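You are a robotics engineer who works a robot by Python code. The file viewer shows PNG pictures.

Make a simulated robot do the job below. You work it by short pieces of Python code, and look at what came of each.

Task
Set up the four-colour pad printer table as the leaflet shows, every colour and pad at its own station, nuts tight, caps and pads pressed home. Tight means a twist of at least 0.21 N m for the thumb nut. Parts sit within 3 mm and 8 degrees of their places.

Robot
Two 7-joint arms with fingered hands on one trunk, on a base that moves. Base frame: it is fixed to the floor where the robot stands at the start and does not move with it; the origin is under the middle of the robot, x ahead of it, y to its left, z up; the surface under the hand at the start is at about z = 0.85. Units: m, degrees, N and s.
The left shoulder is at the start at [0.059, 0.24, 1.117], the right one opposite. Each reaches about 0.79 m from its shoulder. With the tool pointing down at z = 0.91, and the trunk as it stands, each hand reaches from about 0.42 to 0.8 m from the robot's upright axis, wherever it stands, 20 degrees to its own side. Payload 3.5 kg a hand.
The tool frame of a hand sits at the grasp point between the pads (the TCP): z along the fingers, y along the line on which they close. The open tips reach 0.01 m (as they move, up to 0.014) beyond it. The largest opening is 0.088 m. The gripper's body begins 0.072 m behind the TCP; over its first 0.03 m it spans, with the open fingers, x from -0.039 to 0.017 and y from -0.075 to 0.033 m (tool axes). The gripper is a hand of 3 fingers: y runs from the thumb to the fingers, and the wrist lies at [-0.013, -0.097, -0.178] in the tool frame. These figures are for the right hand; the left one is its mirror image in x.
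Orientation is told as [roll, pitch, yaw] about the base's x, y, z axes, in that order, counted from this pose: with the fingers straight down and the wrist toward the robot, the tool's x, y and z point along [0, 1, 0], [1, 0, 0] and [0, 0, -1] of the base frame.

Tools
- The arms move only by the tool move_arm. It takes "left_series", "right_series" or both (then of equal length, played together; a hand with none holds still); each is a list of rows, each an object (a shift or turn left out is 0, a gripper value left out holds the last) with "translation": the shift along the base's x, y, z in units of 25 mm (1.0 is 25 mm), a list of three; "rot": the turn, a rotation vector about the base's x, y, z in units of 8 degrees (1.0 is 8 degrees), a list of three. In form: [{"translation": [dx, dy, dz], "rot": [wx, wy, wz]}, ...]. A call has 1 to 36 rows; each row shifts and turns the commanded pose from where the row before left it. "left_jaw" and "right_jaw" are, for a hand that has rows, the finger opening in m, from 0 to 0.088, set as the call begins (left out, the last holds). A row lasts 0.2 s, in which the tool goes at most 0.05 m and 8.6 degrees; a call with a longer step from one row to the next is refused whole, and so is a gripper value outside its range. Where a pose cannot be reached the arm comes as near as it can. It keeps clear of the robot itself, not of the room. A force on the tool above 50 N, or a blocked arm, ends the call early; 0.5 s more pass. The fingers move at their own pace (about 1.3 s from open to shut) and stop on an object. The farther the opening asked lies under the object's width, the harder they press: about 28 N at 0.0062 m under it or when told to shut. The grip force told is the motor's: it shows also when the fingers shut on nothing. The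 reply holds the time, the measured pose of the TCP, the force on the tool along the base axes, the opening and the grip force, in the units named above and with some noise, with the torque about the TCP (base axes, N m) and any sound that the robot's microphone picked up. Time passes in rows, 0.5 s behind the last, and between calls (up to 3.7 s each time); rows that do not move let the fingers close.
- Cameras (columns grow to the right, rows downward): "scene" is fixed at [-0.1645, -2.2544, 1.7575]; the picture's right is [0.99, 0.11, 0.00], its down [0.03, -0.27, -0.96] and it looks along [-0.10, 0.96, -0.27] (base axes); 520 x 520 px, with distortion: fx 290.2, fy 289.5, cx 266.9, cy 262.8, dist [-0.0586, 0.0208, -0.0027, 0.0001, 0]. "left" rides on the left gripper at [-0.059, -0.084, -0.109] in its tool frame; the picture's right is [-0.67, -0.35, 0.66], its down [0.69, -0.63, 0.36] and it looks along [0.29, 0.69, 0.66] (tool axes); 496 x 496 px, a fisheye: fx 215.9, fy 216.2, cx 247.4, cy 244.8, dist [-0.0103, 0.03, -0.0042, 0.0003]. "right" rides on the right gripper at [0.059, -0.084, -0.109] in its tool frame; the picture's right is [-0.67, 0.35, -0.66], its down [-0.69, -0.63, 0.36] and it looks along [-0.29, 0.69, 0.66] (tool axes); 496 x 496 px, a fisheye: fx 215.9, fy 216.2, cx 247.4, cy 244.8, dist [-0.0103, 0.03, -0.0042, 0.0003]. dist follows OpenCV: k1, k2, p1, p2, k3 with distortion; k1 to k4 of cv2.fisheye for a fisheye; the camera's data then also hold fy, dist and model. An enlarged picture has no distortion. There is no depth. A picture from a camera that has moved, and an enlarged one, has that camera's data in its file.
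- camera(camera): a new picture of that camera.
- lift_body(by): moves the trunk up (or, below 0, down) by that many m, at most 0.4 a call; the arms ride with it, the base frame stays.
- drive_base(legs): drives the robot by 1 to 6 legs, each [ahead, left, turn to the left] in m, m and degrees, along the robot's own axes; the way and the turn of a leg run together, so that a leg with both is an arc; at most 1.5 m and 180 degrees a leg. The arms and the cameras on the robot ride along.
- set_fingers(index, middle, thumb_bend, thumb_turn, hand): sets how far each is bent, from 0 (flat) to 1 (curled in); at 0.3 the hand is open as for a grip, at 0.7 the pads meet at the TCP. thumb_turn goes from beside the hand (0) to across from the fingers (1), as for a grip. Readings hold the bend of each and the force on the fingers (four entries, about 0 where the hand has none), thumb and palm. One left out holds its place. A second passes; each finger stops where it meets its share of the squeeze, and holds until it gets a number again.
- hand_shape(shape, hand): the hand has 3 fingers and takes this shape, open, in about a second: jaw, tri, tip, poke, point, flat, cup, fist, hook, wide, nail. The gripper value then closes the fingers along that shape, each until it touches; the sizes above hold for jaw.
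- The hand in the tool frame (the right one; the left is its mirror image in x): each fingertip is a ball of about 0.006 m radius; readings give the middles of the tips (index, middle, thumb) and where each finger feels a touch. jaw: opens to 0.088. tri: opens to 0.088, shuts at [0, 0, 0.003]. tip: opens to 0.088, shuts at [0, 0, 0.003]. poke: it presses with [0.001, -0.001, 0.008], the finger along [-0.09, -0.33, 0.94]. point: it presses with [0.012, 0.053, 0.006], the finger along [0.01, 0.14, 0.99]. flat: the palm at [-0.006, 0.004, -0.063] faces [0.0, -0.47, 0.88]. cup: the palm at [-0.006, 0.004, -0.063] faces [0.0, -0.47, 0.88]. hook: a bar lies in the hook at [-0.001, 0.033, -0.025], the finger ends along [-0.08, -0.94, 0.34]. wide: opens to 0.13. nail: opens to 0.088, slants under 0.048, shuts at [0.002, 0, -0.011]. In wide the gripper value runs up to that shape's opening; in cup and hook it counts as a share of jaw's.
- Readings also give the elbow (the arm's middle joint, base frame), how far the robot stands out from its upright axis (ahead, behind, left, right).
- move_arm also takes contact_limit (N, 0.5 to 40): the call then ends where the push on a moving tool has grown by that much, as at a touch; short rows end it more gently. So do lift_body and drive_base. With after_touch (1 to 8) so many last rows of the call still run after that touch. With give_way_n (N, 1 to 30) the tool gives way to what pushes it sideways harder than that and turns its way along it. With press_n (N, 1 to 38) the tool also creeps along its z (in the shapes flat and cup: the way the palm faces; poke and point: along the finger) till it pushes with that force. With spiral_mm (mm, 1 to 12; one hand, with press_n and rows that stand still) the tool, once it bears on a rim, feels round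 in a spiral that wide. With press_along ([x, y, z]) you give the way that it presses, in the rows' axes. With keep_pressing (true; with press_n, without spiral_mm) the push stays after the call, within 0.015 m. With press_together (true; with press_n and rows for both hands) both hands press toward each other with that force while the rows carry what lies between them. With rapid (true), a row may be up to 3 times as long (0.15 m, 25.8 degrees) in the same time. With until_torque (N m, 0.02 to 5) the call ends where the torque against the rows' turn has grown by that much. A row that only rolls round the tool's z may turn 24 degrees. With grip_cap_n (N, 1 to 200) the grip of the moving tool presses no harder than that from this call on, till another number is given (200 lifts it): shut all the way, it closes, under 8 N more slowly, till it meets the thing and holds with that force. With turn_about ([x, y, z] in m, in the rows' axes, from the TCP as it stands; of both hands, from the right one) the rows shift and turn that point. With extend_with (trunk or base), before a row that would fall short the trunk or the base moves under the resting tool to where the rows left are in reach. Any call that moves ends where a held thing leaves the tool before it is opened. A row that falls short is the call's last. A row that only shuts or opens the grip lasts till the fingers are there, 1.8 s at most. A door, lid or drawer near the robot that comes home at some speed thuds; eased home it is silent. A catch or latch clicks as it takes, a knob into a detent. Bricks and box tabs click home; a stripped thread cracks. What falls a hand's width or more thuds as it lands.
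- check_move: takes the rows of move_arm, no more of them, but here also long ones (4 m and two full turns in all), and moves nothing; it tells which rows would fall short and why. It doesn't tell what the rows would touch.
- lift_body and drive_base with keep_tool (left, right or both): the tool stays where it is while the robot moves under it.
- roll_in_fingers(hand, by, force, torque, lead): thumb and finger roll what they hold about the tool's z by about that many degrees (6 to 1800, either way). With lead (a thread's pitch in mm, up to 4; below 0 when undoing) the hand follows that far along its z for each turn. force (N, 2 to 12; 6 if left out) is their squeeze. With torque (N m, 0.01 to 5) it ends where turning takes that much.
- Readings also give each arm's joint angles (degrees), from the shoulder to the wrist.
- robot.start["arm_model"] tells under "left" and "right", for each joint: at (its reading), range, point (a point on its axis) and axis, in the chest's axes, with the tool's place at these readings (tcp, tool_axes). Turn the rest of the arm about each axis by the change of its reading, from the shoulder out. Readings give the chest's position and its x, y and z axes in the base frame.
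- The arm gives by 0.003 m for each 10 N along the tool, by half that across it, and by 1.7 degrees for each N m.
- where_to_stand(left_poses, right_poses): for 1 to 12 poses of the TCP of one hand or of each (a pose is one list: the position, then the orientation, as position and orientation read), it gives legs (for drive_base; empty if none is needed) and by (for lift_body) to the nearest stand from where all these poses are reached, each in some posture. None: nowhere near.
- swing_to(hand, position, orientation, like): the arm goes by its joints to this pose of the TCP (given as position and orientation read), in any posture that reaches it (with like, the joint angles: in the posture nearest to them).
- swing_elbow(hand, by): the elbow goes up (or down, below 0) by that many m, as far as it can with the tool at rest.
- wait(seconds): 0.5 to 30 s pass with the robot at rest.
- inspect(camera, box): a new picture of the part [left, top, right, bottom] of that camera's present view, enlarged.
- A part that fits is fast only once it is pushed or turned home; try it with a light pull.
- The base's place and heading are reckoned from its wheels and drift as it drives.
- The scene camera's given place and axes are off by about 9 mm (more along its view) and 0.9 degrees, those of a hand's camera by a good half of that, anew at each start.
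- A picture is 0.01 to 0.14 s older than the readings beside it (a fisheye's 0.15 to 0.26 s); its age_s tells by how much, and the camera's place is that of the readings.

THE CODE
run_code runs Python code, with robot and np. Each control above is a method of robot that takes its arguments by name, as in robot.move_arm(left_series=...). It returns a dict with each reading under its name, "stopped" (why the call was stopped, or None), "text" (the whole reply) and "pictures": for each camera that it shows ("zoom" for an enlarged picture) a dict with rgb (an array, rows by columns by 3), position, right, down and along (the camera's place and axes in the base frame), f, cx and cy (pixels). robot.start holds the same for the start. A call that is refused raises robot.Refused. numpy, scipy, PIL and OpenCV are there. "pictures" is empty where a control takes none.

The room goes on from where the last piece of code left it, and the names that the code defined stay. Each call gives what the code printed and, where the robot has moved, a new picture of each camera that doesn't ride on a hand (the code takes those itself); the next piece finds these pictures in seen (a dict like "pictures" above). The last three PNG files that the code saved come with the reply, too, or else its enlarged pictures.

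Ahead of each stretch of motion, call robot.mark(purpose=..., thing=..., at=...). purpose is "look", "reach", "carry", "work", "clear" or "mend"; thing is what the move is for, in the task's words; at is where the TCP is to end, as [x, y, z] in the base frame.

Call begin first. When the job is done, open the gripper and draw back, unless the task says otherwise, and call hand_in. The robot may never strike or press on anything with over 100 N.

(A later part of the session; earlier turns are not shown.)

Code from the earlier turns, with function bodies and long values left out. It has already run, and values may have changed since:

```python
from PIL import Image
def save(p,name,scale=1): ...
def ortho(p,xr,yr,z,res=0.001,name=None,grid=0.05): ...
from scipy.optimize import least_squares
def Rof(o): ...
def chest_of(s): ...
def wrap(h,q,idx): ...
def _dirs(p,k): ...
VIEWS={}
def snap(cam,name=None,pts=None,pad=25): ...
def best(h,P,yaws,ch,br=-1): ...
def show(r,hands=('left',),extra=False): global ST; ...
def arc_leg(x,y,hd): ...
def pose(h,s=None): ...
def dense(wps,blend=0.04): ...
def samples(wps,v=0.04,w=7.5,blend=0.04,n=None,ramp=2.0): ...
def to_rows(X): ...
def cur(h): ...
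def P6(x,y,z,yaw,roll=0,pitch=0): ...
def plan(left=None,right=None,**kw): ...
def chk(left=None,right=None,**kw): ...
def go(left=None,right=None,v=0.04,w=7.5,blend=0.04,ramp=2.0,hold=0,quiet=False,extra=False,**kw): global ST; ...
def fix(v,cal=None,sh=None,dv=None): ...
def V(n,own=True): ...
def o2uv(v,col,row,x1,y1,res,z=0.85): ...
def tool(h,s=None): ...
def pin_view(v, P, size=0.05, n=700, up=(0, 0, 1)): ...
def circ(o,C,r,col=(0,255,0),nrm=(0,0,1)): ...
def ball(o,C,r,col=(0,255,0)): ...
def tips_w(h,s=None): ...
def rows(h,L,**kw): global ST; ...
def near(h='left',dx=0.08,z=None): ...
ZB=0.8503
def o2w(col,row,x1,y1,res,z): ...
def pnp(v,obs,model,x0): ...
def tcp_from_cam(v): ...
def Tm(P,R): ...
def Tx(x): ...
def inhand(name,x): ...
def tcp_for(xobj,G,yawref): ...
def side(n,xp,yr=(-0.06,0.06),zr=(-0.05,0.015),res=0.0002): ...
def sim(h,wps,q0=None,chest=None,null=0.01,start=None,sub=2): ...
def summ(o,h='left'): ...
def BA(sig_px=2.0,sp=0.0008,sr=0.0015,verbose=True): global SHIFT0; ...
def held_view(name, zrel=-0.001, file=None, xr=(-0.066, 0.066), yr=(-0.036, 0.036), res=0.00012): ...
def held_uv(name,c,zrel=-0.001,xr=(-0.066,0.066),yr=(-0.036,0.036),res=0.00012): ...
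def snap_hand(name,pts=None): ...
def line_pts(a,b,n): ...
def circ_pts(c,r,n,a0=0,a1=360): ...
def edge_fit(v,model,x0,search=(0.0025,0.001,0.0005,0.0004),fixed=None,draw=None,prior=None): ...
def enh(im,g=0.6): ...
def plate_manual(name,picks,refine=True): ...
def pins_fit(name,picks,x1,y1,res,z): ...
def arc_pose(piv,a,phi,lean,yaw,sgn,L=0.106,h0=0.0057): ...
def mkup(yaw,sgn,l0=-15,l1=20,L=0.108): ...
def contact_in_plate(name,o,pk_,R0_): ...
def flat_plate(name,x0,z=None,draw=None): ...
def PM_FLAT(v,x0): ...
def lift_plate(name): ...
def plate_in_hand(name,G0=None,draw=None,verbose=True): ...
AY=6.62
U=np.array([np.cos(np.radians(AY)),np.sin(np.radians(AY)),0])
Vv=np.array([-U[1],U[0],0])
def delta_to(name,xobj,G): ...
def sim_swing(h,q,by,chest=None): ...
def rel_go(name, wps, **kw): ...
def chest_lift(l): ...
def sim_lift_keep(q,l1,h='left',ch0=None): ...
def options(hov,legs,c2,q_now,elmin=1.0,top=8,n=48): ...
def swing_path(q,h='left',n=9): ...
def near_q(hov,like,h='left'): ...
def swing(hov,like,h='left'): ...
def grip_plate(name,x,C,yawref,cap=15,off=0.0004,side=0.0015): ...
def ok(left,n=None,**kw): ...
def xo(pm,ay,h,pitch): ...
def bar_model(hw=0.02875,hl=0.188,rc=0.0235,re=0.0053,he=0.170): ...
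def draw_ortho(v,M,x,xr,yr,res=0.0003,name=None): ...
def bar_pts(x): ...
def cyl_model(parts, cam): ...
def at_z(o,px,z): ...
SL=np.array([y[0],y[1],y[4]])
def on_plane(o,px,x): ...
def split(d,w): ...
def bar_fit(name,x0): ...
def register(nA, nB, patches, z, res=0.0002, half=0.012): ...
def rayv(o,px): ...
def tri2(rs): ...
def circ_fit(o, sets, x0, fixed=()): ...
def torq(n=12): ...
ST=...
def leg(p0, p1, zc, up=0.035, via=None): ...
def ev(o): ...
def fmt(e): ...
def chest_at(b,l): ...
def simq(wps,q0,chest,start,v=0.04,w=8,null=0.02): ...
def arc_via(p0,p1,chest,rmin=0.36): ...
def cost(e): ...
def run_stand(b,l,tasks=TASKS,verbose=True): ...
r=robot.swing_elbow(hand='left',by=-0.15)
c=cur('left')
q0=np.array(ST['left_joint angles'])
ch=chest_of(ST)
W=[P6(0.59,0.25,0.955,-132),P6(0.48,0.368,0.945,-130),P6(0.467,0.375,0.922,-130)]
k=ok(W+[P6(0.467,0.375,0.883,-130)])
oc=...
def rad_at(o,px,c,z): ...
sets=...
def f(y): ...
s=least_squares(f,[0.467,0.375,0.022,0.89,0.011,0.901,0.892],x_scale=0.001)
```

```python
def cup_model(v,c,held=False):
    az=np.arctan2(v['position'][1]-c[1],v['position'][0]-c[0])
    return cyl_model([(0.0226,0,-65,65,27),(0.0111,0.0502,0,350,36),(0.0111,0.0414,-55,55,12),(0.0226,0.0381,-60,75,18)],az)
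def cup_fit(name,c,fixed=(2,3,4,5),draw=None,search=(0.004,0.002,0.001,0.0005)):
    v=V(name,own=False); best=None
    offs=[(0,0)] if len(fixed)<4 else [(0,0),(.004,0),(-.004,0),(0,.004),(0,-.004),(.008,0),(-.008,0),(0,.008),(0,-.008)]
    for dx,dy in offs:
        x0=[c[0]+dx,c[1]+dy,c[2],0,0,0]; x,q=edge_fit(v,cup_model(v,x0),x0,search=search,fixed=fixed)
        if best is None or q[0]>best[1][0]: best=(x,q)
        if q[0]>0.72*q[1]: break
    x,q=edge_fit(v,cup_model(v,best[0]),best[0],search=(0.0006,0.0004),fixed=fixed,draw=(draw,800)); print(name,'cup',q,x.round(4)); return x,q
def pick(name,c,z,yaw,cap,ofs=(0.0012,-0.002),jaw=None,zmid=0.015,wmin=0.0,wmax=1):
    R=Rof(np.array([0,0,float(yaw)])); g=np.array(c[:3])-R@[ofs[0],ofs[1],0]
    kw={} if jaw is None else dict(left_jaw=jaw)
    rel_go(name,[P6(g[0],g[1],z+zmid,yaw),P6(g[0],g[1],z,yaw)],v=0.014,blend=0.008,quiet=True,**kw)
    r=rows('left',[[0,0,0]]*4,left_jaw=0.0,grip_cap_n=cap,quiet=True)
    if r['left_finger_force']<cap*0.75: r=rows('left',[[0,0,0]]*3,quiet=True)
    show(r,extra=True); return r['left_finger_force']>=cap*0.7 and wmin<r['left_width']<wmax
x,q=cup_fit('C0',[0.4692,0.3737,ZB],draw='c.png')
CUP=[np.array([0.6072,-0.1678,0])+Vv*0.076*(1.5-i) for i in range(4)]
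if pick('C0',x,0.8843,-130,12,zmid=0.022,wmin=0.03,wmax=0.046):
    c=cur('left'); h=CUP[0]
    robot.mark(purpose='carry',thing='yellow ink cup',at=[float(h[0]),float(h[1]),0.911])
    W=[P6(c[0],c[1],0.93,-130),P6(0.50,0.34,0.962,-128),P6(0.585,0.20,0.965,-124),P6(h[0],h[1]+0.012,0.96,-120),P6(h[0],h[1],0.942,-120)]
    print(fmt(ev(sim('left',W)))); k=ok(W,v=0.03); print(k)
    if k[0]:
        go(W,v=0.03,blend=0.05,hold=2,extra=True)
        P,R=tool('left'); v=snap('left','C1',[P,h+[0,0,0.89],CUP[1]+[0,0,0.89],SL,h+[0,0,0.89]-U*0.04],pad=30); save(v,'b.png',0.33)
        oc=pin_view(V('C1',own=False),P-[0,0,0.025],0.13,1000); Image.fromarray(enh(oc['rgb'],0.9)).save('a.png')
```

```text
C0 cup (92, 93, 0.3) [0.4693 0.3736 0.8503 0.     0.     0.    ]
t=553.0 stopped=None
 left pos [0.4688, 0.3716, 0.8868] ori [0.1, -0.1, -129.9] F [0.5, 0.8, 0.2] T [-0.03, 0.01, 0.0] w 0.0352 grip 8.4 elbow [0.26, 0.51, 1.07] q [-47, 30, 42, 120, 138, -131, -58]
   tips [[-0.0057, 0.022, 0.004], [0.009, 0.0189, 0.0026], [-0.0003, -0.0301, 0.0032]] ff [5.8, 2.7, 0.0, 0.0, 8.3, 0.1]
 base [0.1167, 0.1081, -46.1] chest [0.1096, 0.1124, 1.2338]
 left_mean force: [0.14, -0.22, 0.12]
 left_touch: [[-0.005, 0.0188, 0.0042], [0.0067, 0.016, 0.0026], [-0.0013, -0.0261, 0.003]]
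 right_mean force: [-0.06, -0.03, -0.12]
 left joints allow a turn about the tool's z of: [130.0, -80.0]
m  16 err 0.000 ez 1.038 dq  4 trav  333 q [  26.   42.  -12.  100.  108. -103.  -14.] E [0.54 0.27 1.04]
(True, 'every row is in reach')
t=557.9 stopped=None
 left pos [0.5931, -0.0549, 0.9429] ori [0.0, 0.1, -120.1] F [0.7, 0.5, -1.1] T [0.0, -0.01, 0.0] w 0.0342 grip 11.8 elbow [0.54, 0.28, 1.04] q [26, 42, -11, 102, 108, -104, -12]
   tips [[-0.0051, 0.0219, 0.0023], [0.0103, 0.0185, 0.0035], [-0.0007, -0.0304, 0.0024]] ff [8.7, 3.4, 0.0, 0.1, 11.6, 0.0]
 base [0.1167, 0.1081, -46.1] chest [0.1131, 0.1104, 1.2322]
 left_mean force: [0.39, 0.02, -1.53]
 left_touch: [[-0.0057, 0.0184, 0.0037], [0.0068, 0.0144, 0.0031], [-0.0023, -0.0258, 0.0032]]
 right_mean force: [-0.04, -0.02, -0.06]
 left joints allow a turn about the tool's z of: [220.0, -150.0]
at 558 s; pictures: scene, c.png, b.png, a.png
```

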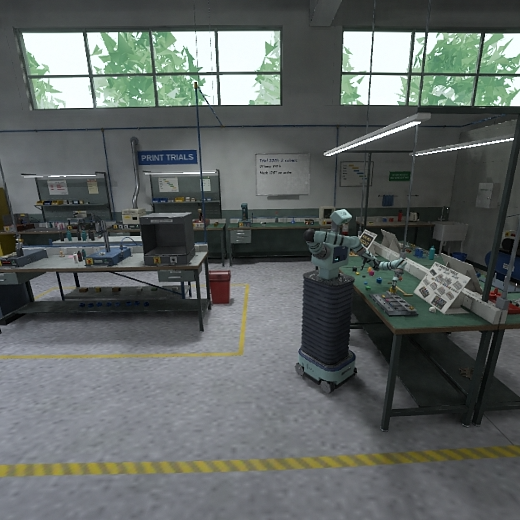

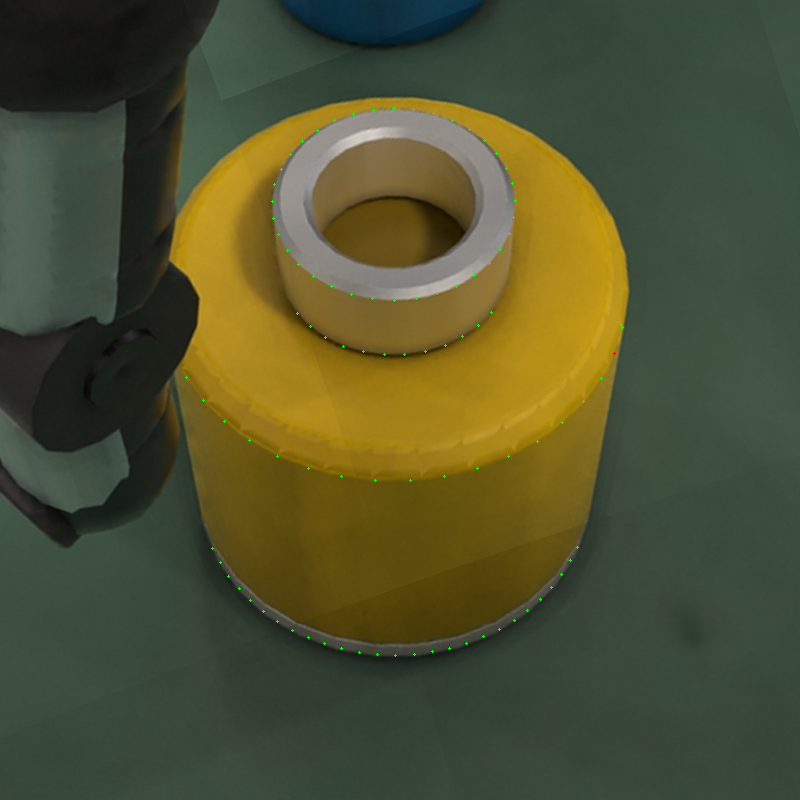

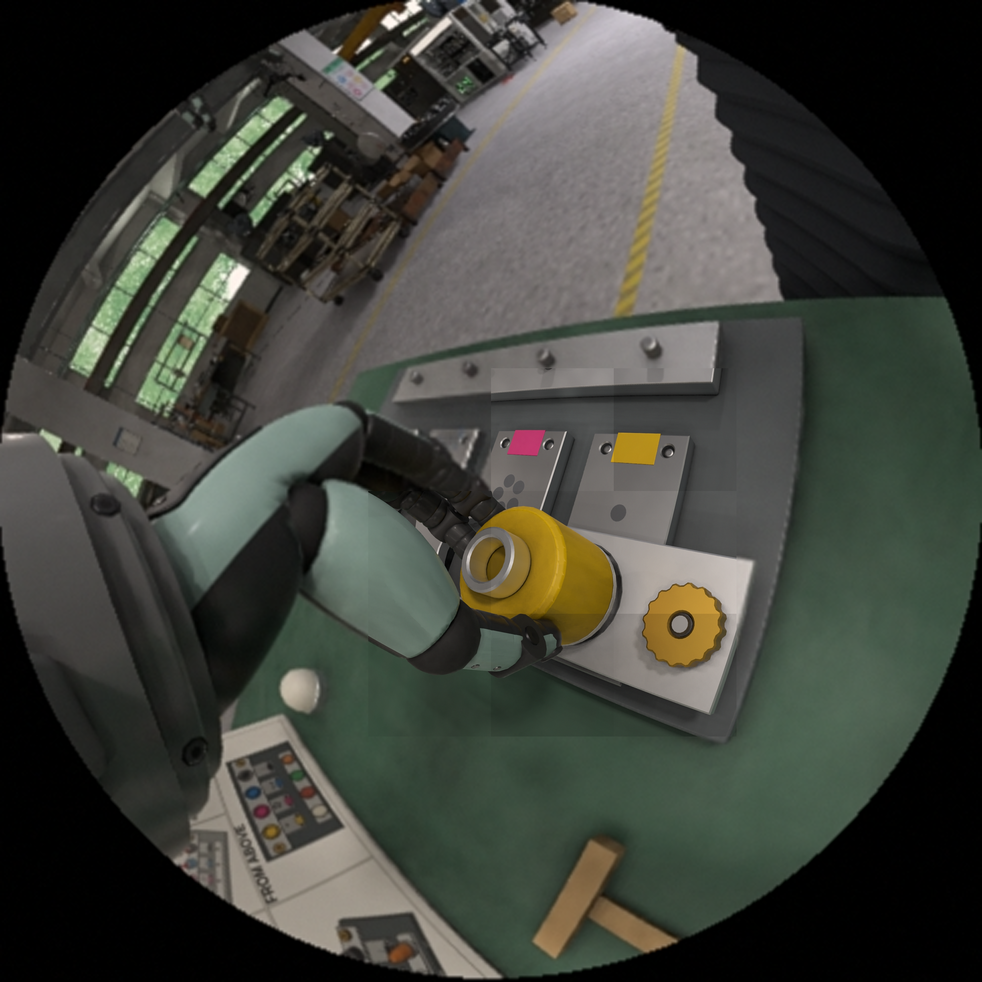

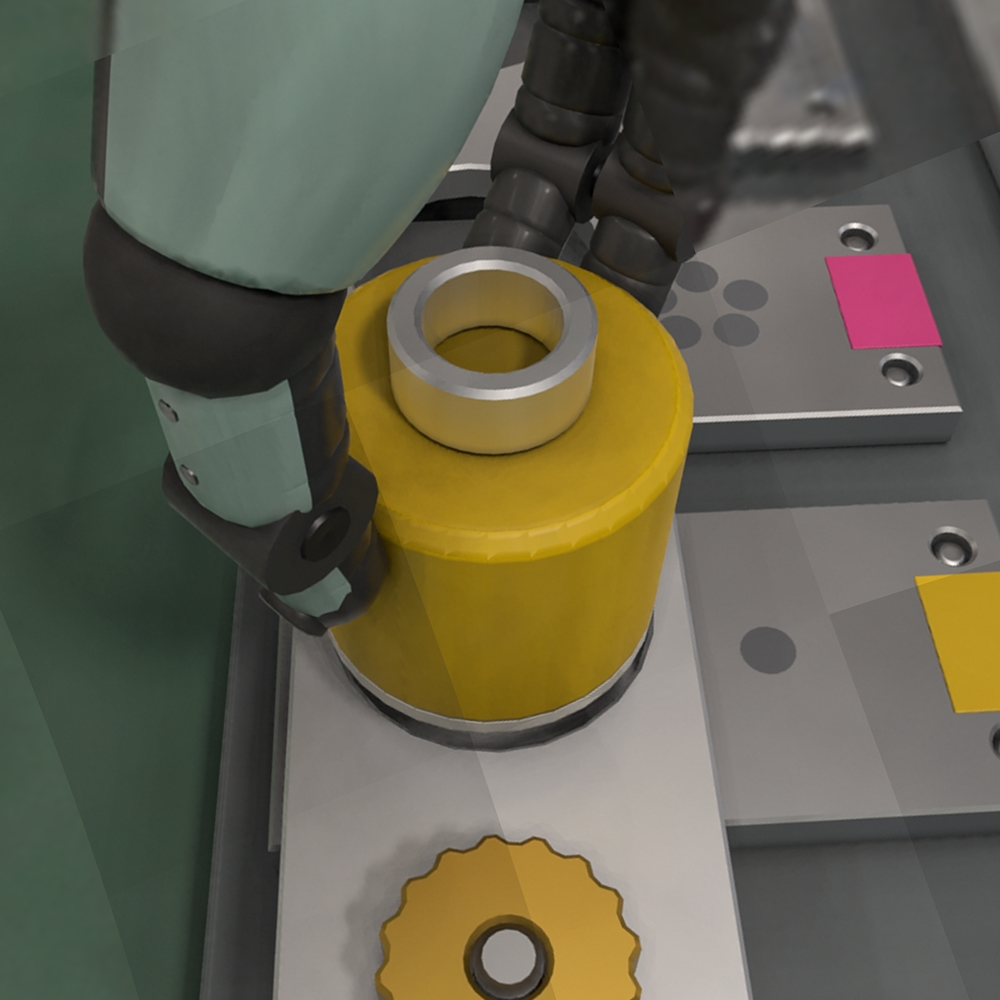

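```python
def hole_model(v,c,i):
    # bar top near cup hole i, origin at the hole's centre, axes of the bar
    az=np.arctan2(v['position'][1]-c[1],v['position'][0]-c[0])-np.radians(AY)
    M=[(p,-n) for p,n in cyl_model([(0.0237,0,-50,55,24)],az)]
    sg=np.sign(np.sin(az)); s0=0.076*(1.5-i)
    for s in np.linspace(0.005,0.07,14)*sg:
        if abs(s+s0)<0.185: M+=[(np.array([0.0286,s,0]),np.array([1.,0,0])),(np.array([-0.0286,s,0]),np.array([-1.,0,0]))]
    return M
def cup_align(name,i,zb):
    v=V(name,own=False); P,R=tcp_from_cam(VIEWS[name])
    c0=P+R@[0.0,-0.004,zb]
    best=None
    for dz in (0,0.002,-0.002):
        x,q=cup_fit(name,c0+[0,0,dz],fixed=(5,),search=(0.003,0.0015,0.0008,0.0005))
        if best is None or q[0]>best[1][0]: best=(x,q)
        if q[0]>80: break
    x,q=cup_fit(name,best[0],fixed=(5,),draw=None,search=(0.001,0.0005)); o1=edge_fit.last
    h0=[*CUP[i][:2],0.893,0,0,AY]; xh,qh=edge_fit(v,hole_model(v,h0,i),h0,search=(0.003,0.0015,0.0008,0.0004),fixed=(3,4),draw=(None,800),prior=(np.array(h0),np.array([1,1,0.0007,1,1,0.3]))); o2=edge_fit.last
    Image.fromarray(np.hstack([o1['rgb'],o2['rgb']])).save('a.png')
    print('in hand',(R.T@(x[:3]-P)).round(4),'hole',qh,xh.round(4),'delta',(xh[:3]-x[:3]).round(4)); return x,xh
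xc,xh=cup_align('C1',0,0.0365)
```

```text
C1 cup (60, 93, 0.58) [ 0.5941 -0.0516  0.9017  3.3706  3.0964  0.    ]
C1 cup (55, 93, 0.44) [ 0.5937 -0.0496  0.9098  0.2278  2.2609  0.    ]
C1 cup (87, 93, 0.32) [ 0.5945 -0.0505  0.9053 -0.1331 -1.0386  0.    ]
C1 cup (87, 93, 0.31) [ 0.5945 -0.0505  0.9053 -0.1395 -1.0487  0.    ]
in hand [-0.0019 -0.0038  0.0368] hole (50, 52, 0.25) [ 0.5945 -0.0554  0.8919  0.      0.      6.7029] delta [ 0.     -0.0049 -0.0134]
at 558 s; pictures: a.png
```

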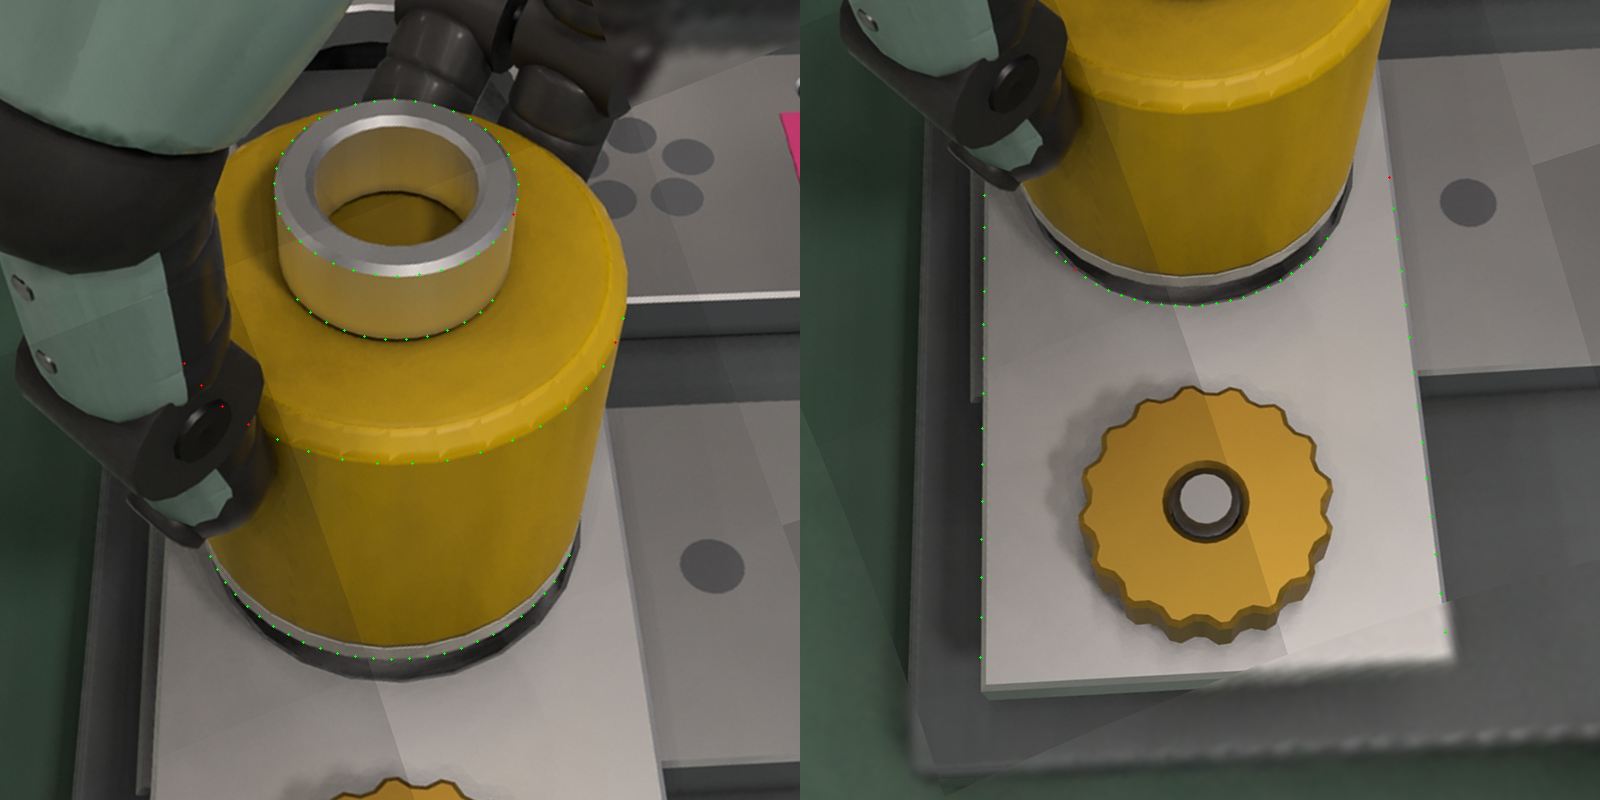

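```python
def cup_down(xc,xh):
    d=xh[:3]-xc[:3]; gap=-d[2]; tot=gap+0.0163; z0=ST['left_position'][2]
    a=max(gap-0.004,0.002)
    L=[[d[0]*0.6,d[1]*0.6,-a*0.35],[d[0]*0.4,d[1]*0.4,-a*0.4],[0,0,-a*0.25]]+[[0,0,-0.002]]*3
    rest=tot-a-0.006+0.0012; n=int(np.ceil((rest-0.003)/0.0035)); L+=[[0,0,-(rest-0.003)/n]]*n+[[0,0,-0.0015]]*2+[[0,0,0]]
    r=rows('left',L,contact_limit=4); print('went down %.4f of %.4f'%(z0-r['left_position'][2],tot)); return tot-(z0-r['left_position'][2])
left=cup_down(xc,xh)
P,R=tool('left'); v=snap('left','C2',[P,CUP[0]+[0,0,0.89],SL],pad=25)
xc2,xh2=cup_align('C2',0,0.0368)
```

```text
t=560.6 stopped=None
 left pos [0.5938, -0.0604, 0.913] ori [0.0, 0.0, -120.2] F [-1.2, 0.5, 0.5] T [-0.02, 0.01, -0.02] w 0.0349 grip 12.1 elbow [0.53, 0.27, 1.02] q [25, 39, -12, 98, 104, -102, -17]
   tips [[-0.0048, 0.0205, 0.0028], [0.009, 0.0184, 0.0029], [0.0001, -0.0305, 0.0026]] ff [8.6, 4.4, 0.0, 0.0, 12.0, 0.1]
 base [0.1167, 0.1081, -46.1] chest [0.1121, 0.1104, 1.2327]
 left_touch: [[-0.004, 0.018, 0.0024], [0.0067, 0.0151, 0.003], [-0.0001, -0.0263, 0.0017]]
 left joints allow a turn about the tool's z of: [220.0, -140.0]
went down 0.0299 of 0.0297
C2 cup (64, 93, 0.25) [ 0.5937 -0.0569  0.877  -0.2106 -0.046   0.    ]
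C2 cup (65, 93, 0.28) [ 0.5937 -0.0569  0.8771 -0.2208 -0.0554  0.    ]
C2 cup (42, 93, 0.8) [ 0.601  -0.0557  0.8724  5.2718 -7.1109  0.    ]
C2 cup (64, 93, 0.27) [ 0.5937 -0.0569  0.8771 -0.2072 -0.0632  0.    ]
in hand [-0.0018 -0.0029  0.0368] hole (49, 52, 0.38) [ 0.5946 -0.0549  0.8928  0.      0.      6.6262] delta [0.0009 0.0019 0.0158]
at 561 s; pictures: scene, a.png
```

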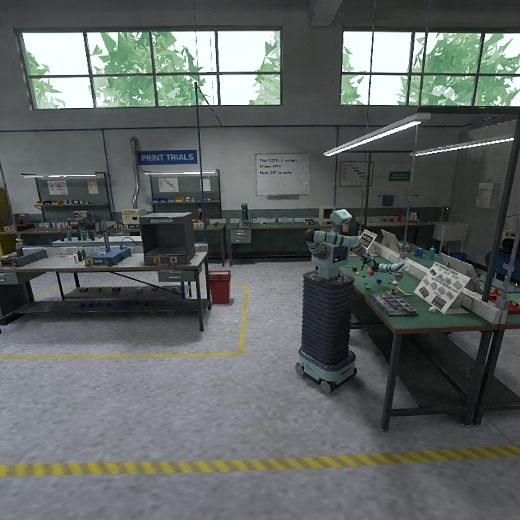

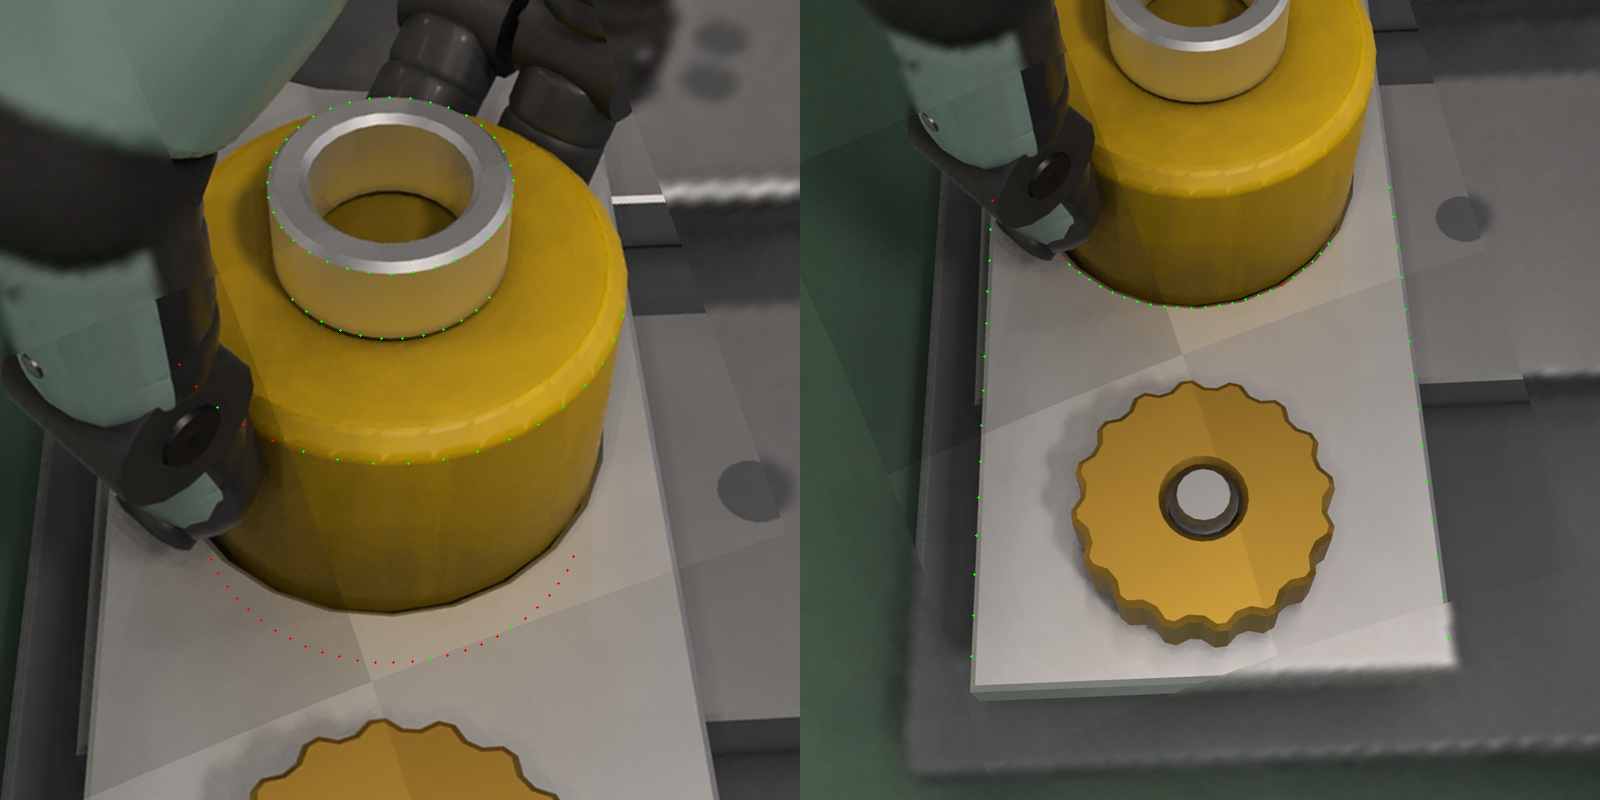

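```python
def release(thing,jaw,up=0.012):
    c=cur('left'); robot.mark(purpose='clear',thing=thing,at=[float(c[0]),float(c[1]),float(c[2]+0.04)])
    return rows('left',[[0,0,0]]*3+[[0,0,up*0.35],[0,0,up]],left_jaw=jaw,quiet=True)
def plan_to(p1,zc,vias,zh):
    c=cur('left'); W=[P6(c[0],c[1],zc-0.008,c[5])]
    pts=[c[:2]]+[np.array(x) for x in vias]+[p1[:2]]; s=np.r_[0,np.cumsum([np.linalg.norm(b-a) for a,b in zip(pts[:-1],pts[1:])])]
    for x,si in zip(vias,s[1:-1]): W.append(P6(*x,zc,c[5]+(p1[5]-c[5])*si/s[-1]))
    u=(p1[:2]-pts[-2]); u/=np.linalg.norm(u)
    W+=[P6(*(p1[:2]-u*0.012),max(zc-0.012,zh+0.01),p1[5]),P6(p1[0],p1[1],zh,p1[5])]; return W
release('yellow ink cup',0.062)
p1=P6(0.589,0.322,0.885,-120); W=plan_to(p1,0.962,[(0.595,0.13)],0.922)
print(fmt(ev(sim('left',W+[p1])))); k=ok(W+[p1]); print(k)
if k[0]:
    robot.mark(purpose='reach',thing='blue ink cup',at=p1[:3].tolist())
    go(W,v=0.04,blend=0.04,hold=2,left_jaw=0.068)
    v=snap('left','C3',[[0.589,0.322,0.9],[0.589,0.322,0.855]],pad=25); save(v,'b.png',0.3)
    x,q=cup_fit('C3',[0.589,0.322,ZB],draw='c.png')
```

```text
m  23 err 0.000 ez 1.029 dq  4 trav  280 q [ -30.   45.   35.  103.  133. -120.  -52.] E [0.38 0.49 1.06]
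(True, 'every row is in reach')
t=566.2 stopped=None
 left pos [0.5871, 0.3224, 0.9198] ori [-0.2, -0.2, -120.1] F [-1.3, -0.3, 0.0] T [0.01, 0.03, 0.0] w 0.0660 grip 0.0 elbow [0.38, 0.51, 1.08] q [-33, 49, 38, 107, 138, -120, -48]
 base [0.1167, 0.1081, -46.1] chest [0.1121, 0.1124, 1.2321]
 left_mean force: [0.06, 0.03, 0.01]
 right_mean force: [-0.03, -0.16, 0.02]
 left joints allow a turn about the tool's z of: [180.0, -130.0]
C3 cup (92, 93, 0.42) [0.5897 0.3213 0.8503 0.     0.     0.    ]
at 566 s; pictures: scene, b.png, c.png
```

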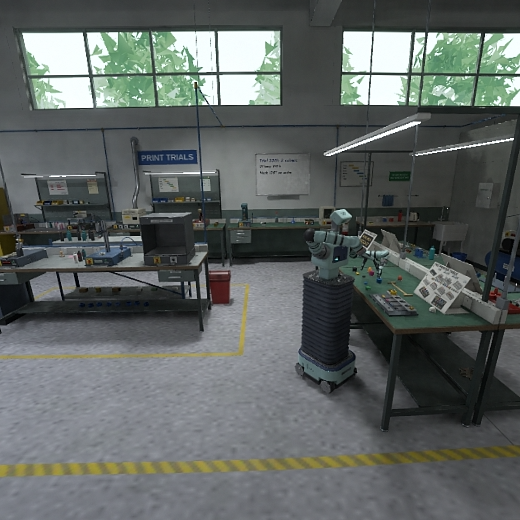

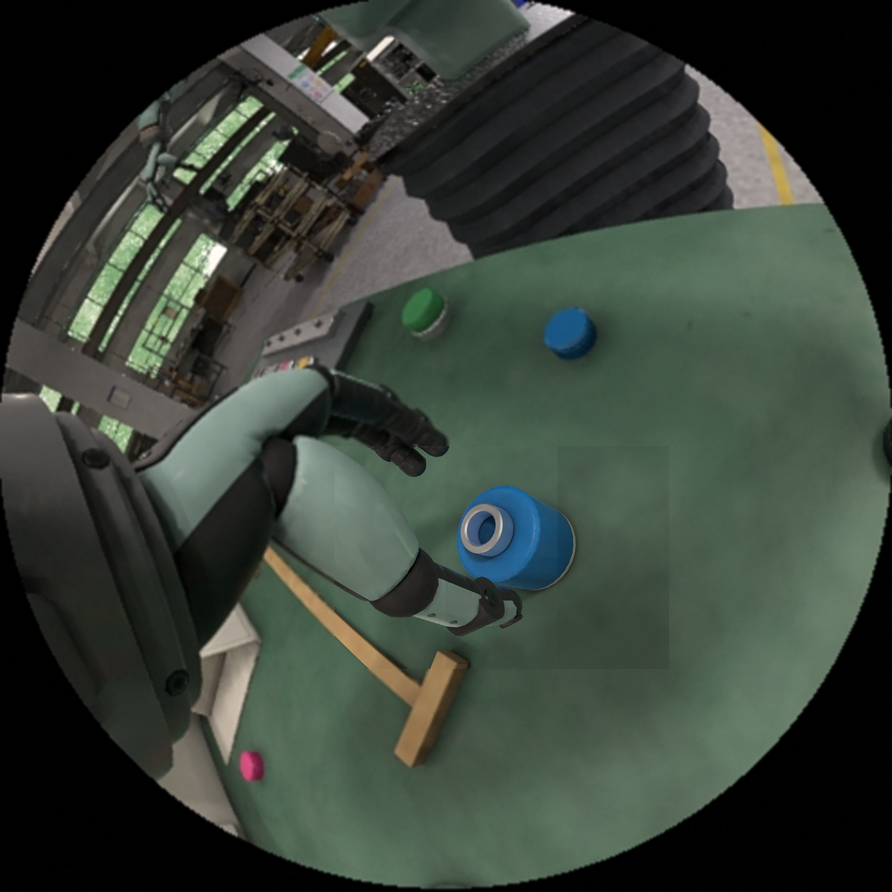

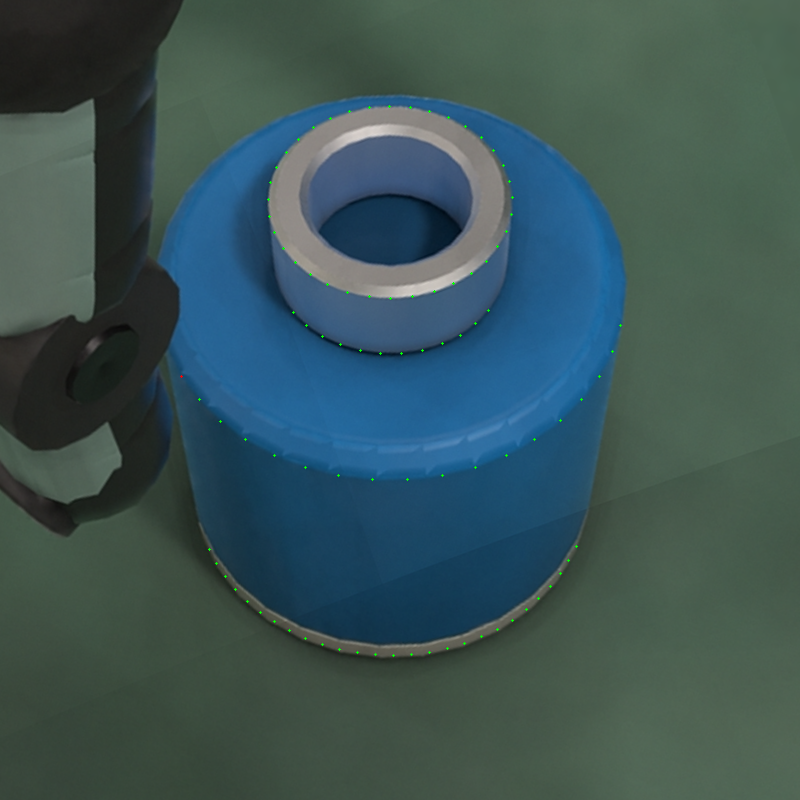

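```python
def carry_cup(i,thing,yaw,vias,zc,name):
    h=CUP[i]-Rof(np.array([0,0,float(yaw)]))@[0,-0.0035,0]; p1=P6(h[0],h[1],0.942,yaw)
    W=plan_to(p1,zc,vias,0.942); W[0][2]=0.94
    print(fmt(ev(sim('left',W+[P6(h[0],h[1],0.912,yaw)])))); k=ok(W+[P6(h[0],h[1],0.912,yaw)],v=0.03); print(k)
    if not k[0]: return None
    robot.mark(purpose='carry',thing=thing,at=[float(h[0]),float(h[1]),0.913])
    r=go(W,v=0.034,blend=0.04,hold=2,extra=True)
    P,R=tool('left'); hh=CUP[i]+[0,0,0.89]; v=snap('left',name,[P,hh,hh+Vv*0.05,hh+U*0.03,hh-U*0.03],pad=28); save(v,'b.png',0.3)
    return cup_align(name,i,0.0355)
if pick('C3',x,0.8843,-120,12,ofs=(0.0012,-0.003),zmid=0.022,wmin=0.03,wmax=0.046):
    res=carry_cup(2,'blue ink cup',-115,[(0.60,0.24),(0.612,-0.10)],0.985,'C4')
```

```text
t=570.2 stopped=None
 left pos [0.5907, 0.3206, 0.8848] ori [0.2, 0.0, -119.6] F [0.3, 0.3, 1.1] T [0.01, -0.01, -0.01] w 0.0381 grip 8.4 elbow [0.38, 0.49, 1.05] q [-29, 44, 36, 103, 132, -121, -51]
   tips [[-0.0052, 0.0241, 0.0028], [0.01, 0.0221, 0.0025], [-0.0007, -0.0282, 0.0027]] ff [4.7, 2.0, 0.0, 0.1, 6.8, 0.0]
 base [0.1167, 0.1081, -46.1] chest [0.1116, 0.1126, 1.2334]
 left_mean force: [0.1, 0.07, -0.01]
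 left_touch: [[-0.0035, 0.0209, 0.0032], [0.0076, 0.0178, 0.0028], [-0.0002, -0.0241, 0.0033]]
 right_mean force: [-0.03, -0.19, -0.09]
 left joints allow a turn about the tool's z of: [170.0, -140.0]
m  24 err 0.000 ez 1.059 dq  5 trav  411 q [ 48.  25. -22.  66.  92. -89. -22.] E [0.54 0.13 1.06]
(True, 'every row is in reach')
t=574.7 stopped=None
 left pos [0.6101, -0.2113, 0.9439] ori [-0.2, 0.3, -115.4] F [0.4, -0.5, -1.0] T [0.0, 0.01, 0.02] w 0.0373 grip 12.0 elbow [0.55, 0.13, 1.07] q [50, 27, -22, 71, 95, -94, -16]
   tips [[-0.0052, 0.0241, 0.0028], [0.0088, 0.0227, 0.0031], [0.0006, -0.0266, 0.0016]] ff [7.7, 3.2, 0.1, 0.1, 10.2, 0.0]
 base [0.1167, 0.1081, -46.1] chest [0.1133, 0.1097, 1.2322]
 left_mean force: [0.0, -0.27, -1.52]
 left_touch: [[-0.0051, 0.0212, 0.0034], [0.0068, 0.0188, 0.0027], [-0.0012, -0.0223, 0.0014]]
 right_mean force: [0.03, 0.16, 0.11]
 left joints allow a turn about the tool's z of: [50.0, -170.0]
C4 cup (42, 93, 0.69) [ 0.6071 -0.2101  0.9037 -0.1102  2.9144  0.    ]
C4 cup (43, 93, 0.77) [ 0.6071 -0.2093  0.9056 -0.0621  3.2123  0.    ]
C4 cup (44, 93, 0.84) [ 0.6071 -0.2098  0.9051 -2.3954  2.439   0.    ]
C4 cup (86, 93, 0.28) [ 0.6068 -0.2078  0.908  -0.0826 -0.7449  0.    ]
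in hand [-0.0013 -0.0007  0.0343] hole (49, 52, 0.39) [ 0.6106 -0.2061  0.8918  0.      0.      6.5486] delta [ 0.0038  0.0017 -0.0162]
at 575 s; pictures: scene, b.png, a.png
```

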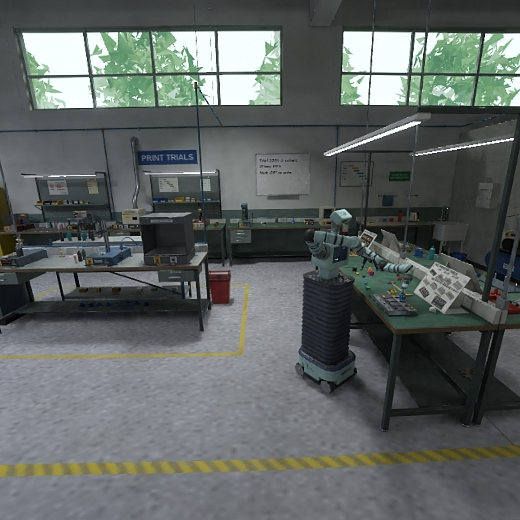

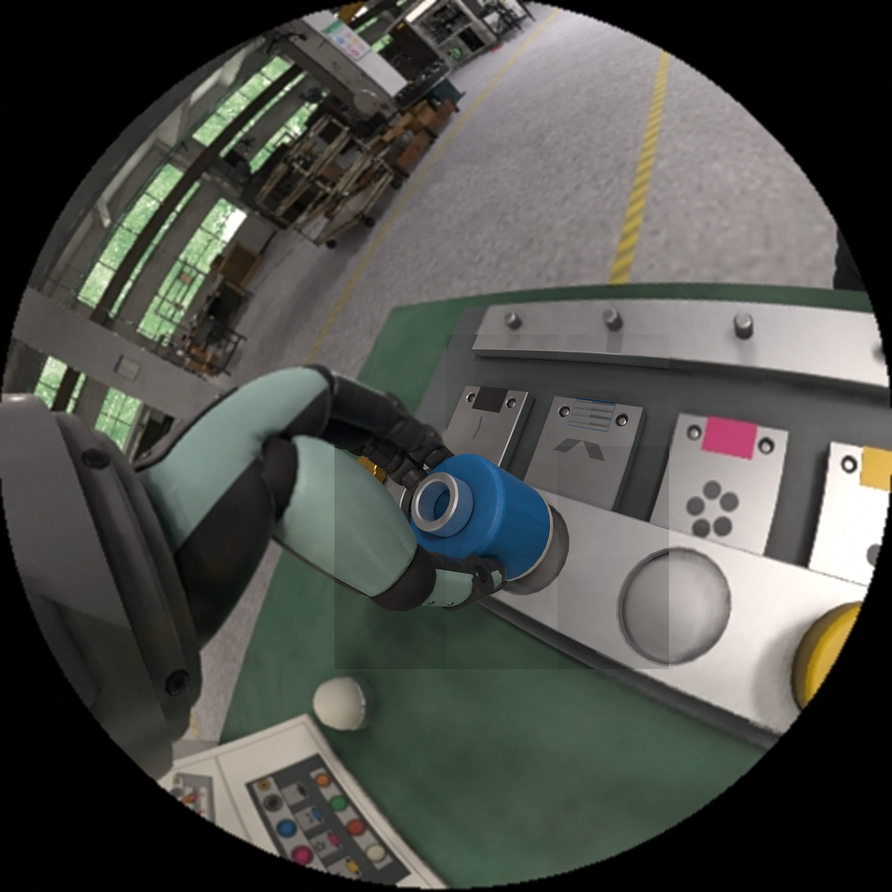

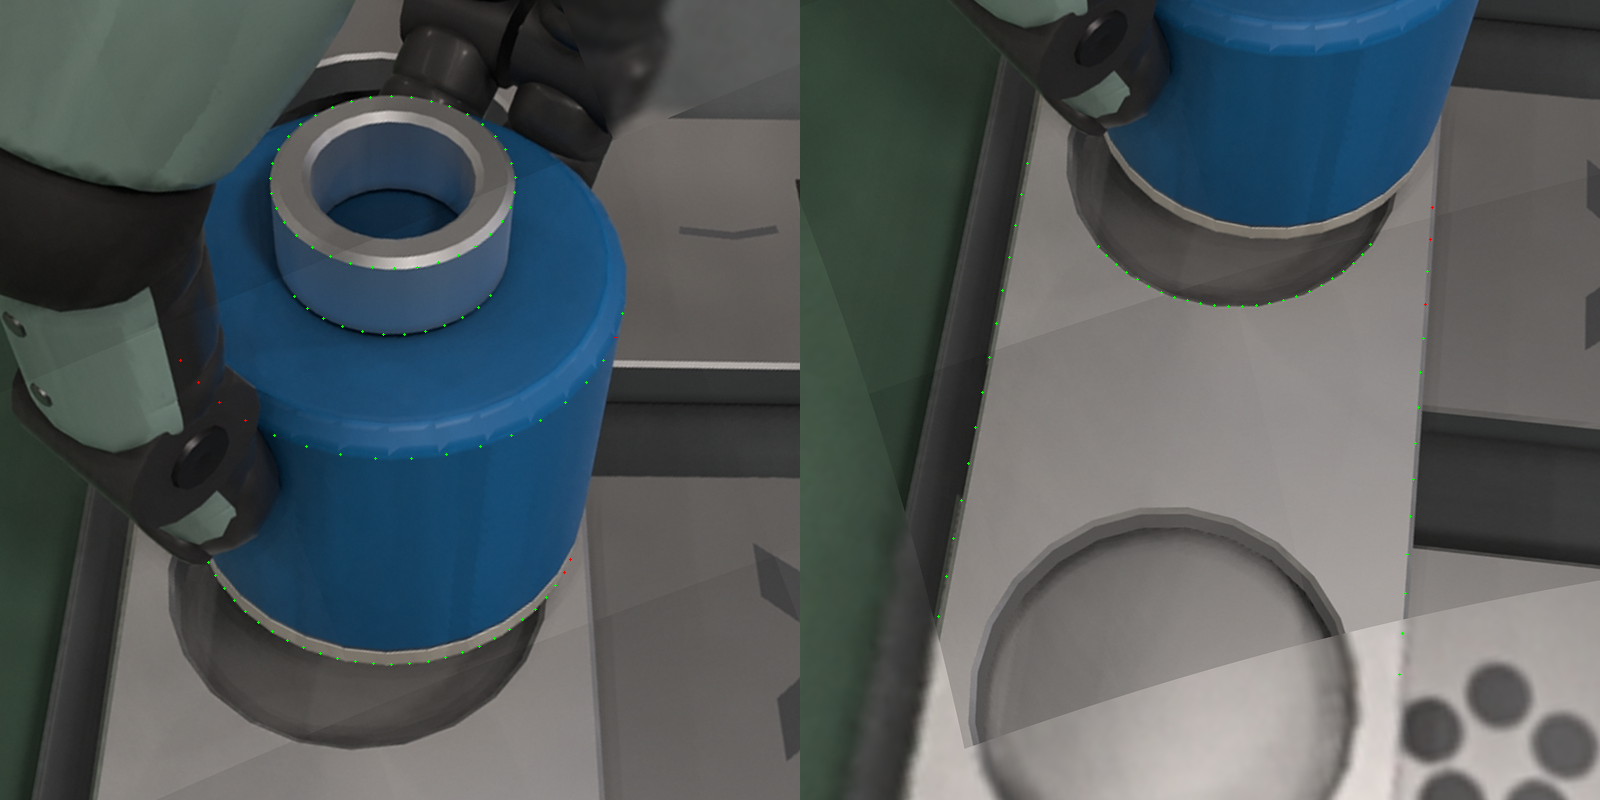

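```python
def debias(name,xh):
    u=V(name,own=False)['position'][:2]-xh[:2]; u/=np.linalg.norm(u); x=xh.copy(); x[:2]+=u*0.0007; x[2]=max(x[2],0.8925); return x
xc,xh=res
left=cup_down(xc,debias('C4',xh))
P,R=tool('left'); v=snap('left','C5',[P,CUP[2]+[0,0,0.89],CUP[2]+[0,0,0.89]+Vv*0.05],pad=25)
xc2,xh2=cup_align('C5',2,0.0343)
```

```text
t=576.8 stopped=stopped in row 8 (left hand): the force on the tool changed by as much as was asked; the commanded pose now lies on the row's line, as far along as the tool got
 left pos [0.6119, -0.2094, 0.9264] ori [-0.1, 0.3, -115.5] F [0.5, 0.0, 0.1] T [0.02, -0.03, -0.04] w 0.0380 grip 12.2 elbow [0.54, 0.14, 1.06] q [49, 27, -22, 69, 94, -92, -19]
   tips [[-0.0052, 0.0241, 0.0028], [0.0088, 0.0227, 0.0031], [0.0006, -0.0266, 0.0016]] ff [7.4, 3.1, 0.0, 0.0, 10.3, 0.0]
 base [0.1167, 0.1081, -46.1] chest [0.1135, 0.1096, 1.2322]
 left_touch: [[-0.0041, 0.021, 0.0028], [0.0076, 0.0193, 0.003], [-0.0011, -0.0241, 0.0017]]
 left joints allow a turn about the tool's z of: [40.0, -170.0]
 stopped in row 8 (left hand): the force on the tool changed by as much as was asked; the commanded pose now lies on the row's line, as far along as the tool got
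went down 0.0175 of 0.0318
C5 cup (45, 93, 0.94) [ 0.6113 -0.2076  0.8888  0.574   2.9864  0.    ]
C5 cup (50, 93, 0.58) [ 0.6109 -0.2079  0.8875  2.8764  3.7565  0.    ]
C5 cup (45, 93, 0.59) [ 0.611  -0.2091  0.886   1.3126  2.7616  0.    ]
C5 cup (42, 93, 0.66) [ 0.6114 -0.21    0.8843  1.9601  0.1345  0.    ]
in hand [0.0001 0.001  0.0404] hole (41, 52, 0.47) [ 0.6117 -0.2067  0.8933  0.      0.      6.5235] delta [0.0003 0.0033 0.009 ]
at 577 s; pictures: scene, a.png
```

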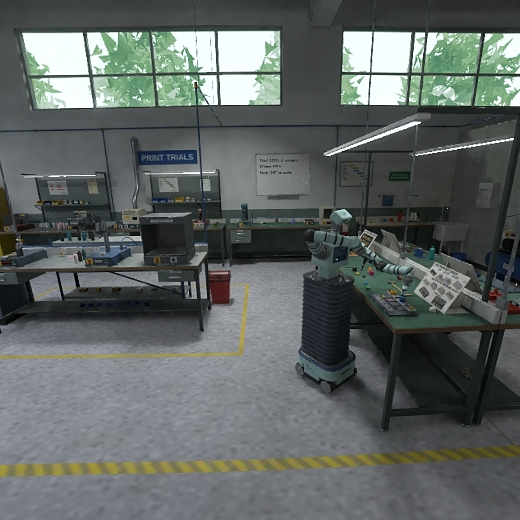

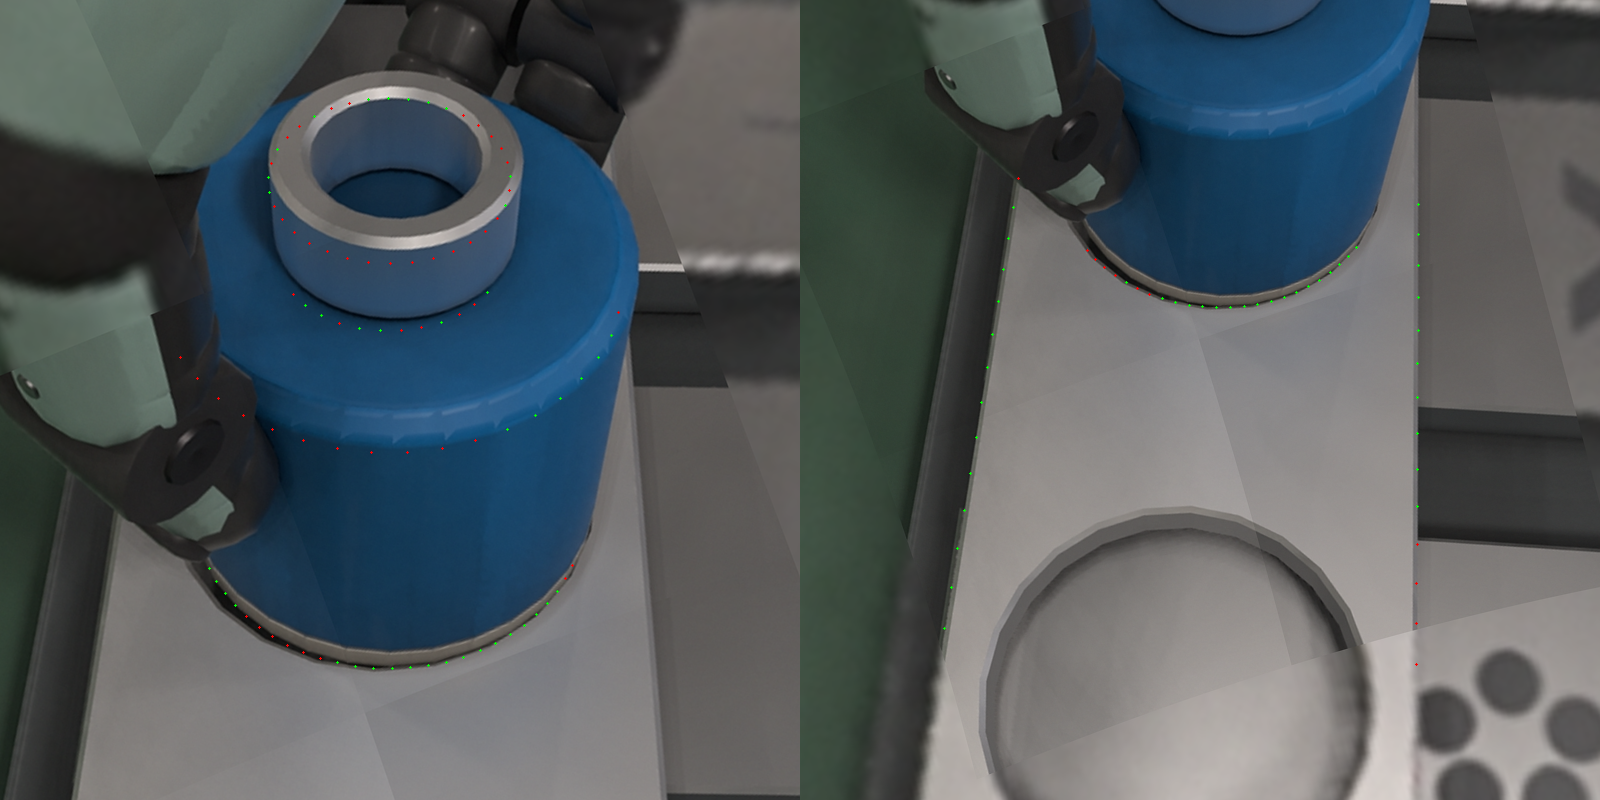

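```python
P,R=tcp_from_cam(VIEWS['C5']); c0=P+R@[-0.0013,-0.0007,0.0343]
xc2,q=cup_fit('C5',c0,fixed=(5,),search=(0.0012,0.0007,0.0005),draw='c.png'); print((xh2[:3]-xc2[:3]).round(4),(R.T@(xc2[:3]-P)).round(4))
ortho(V('C5',own=False),(0.575,0.65),(-0.235,-0.17),0.8925,res=0.0001,grid=0.01,name='a.png');
```

```text
C5 cup (84, 93, 0.29) [ 0.6108 -0.2073  0.8907  0.5968 -0.5936  0.    ]
[0.0008 0.0006 0.0025] [-0.0016 -0.0011  0.034 ]
at 577 s; pictures: c.png, a.png
```

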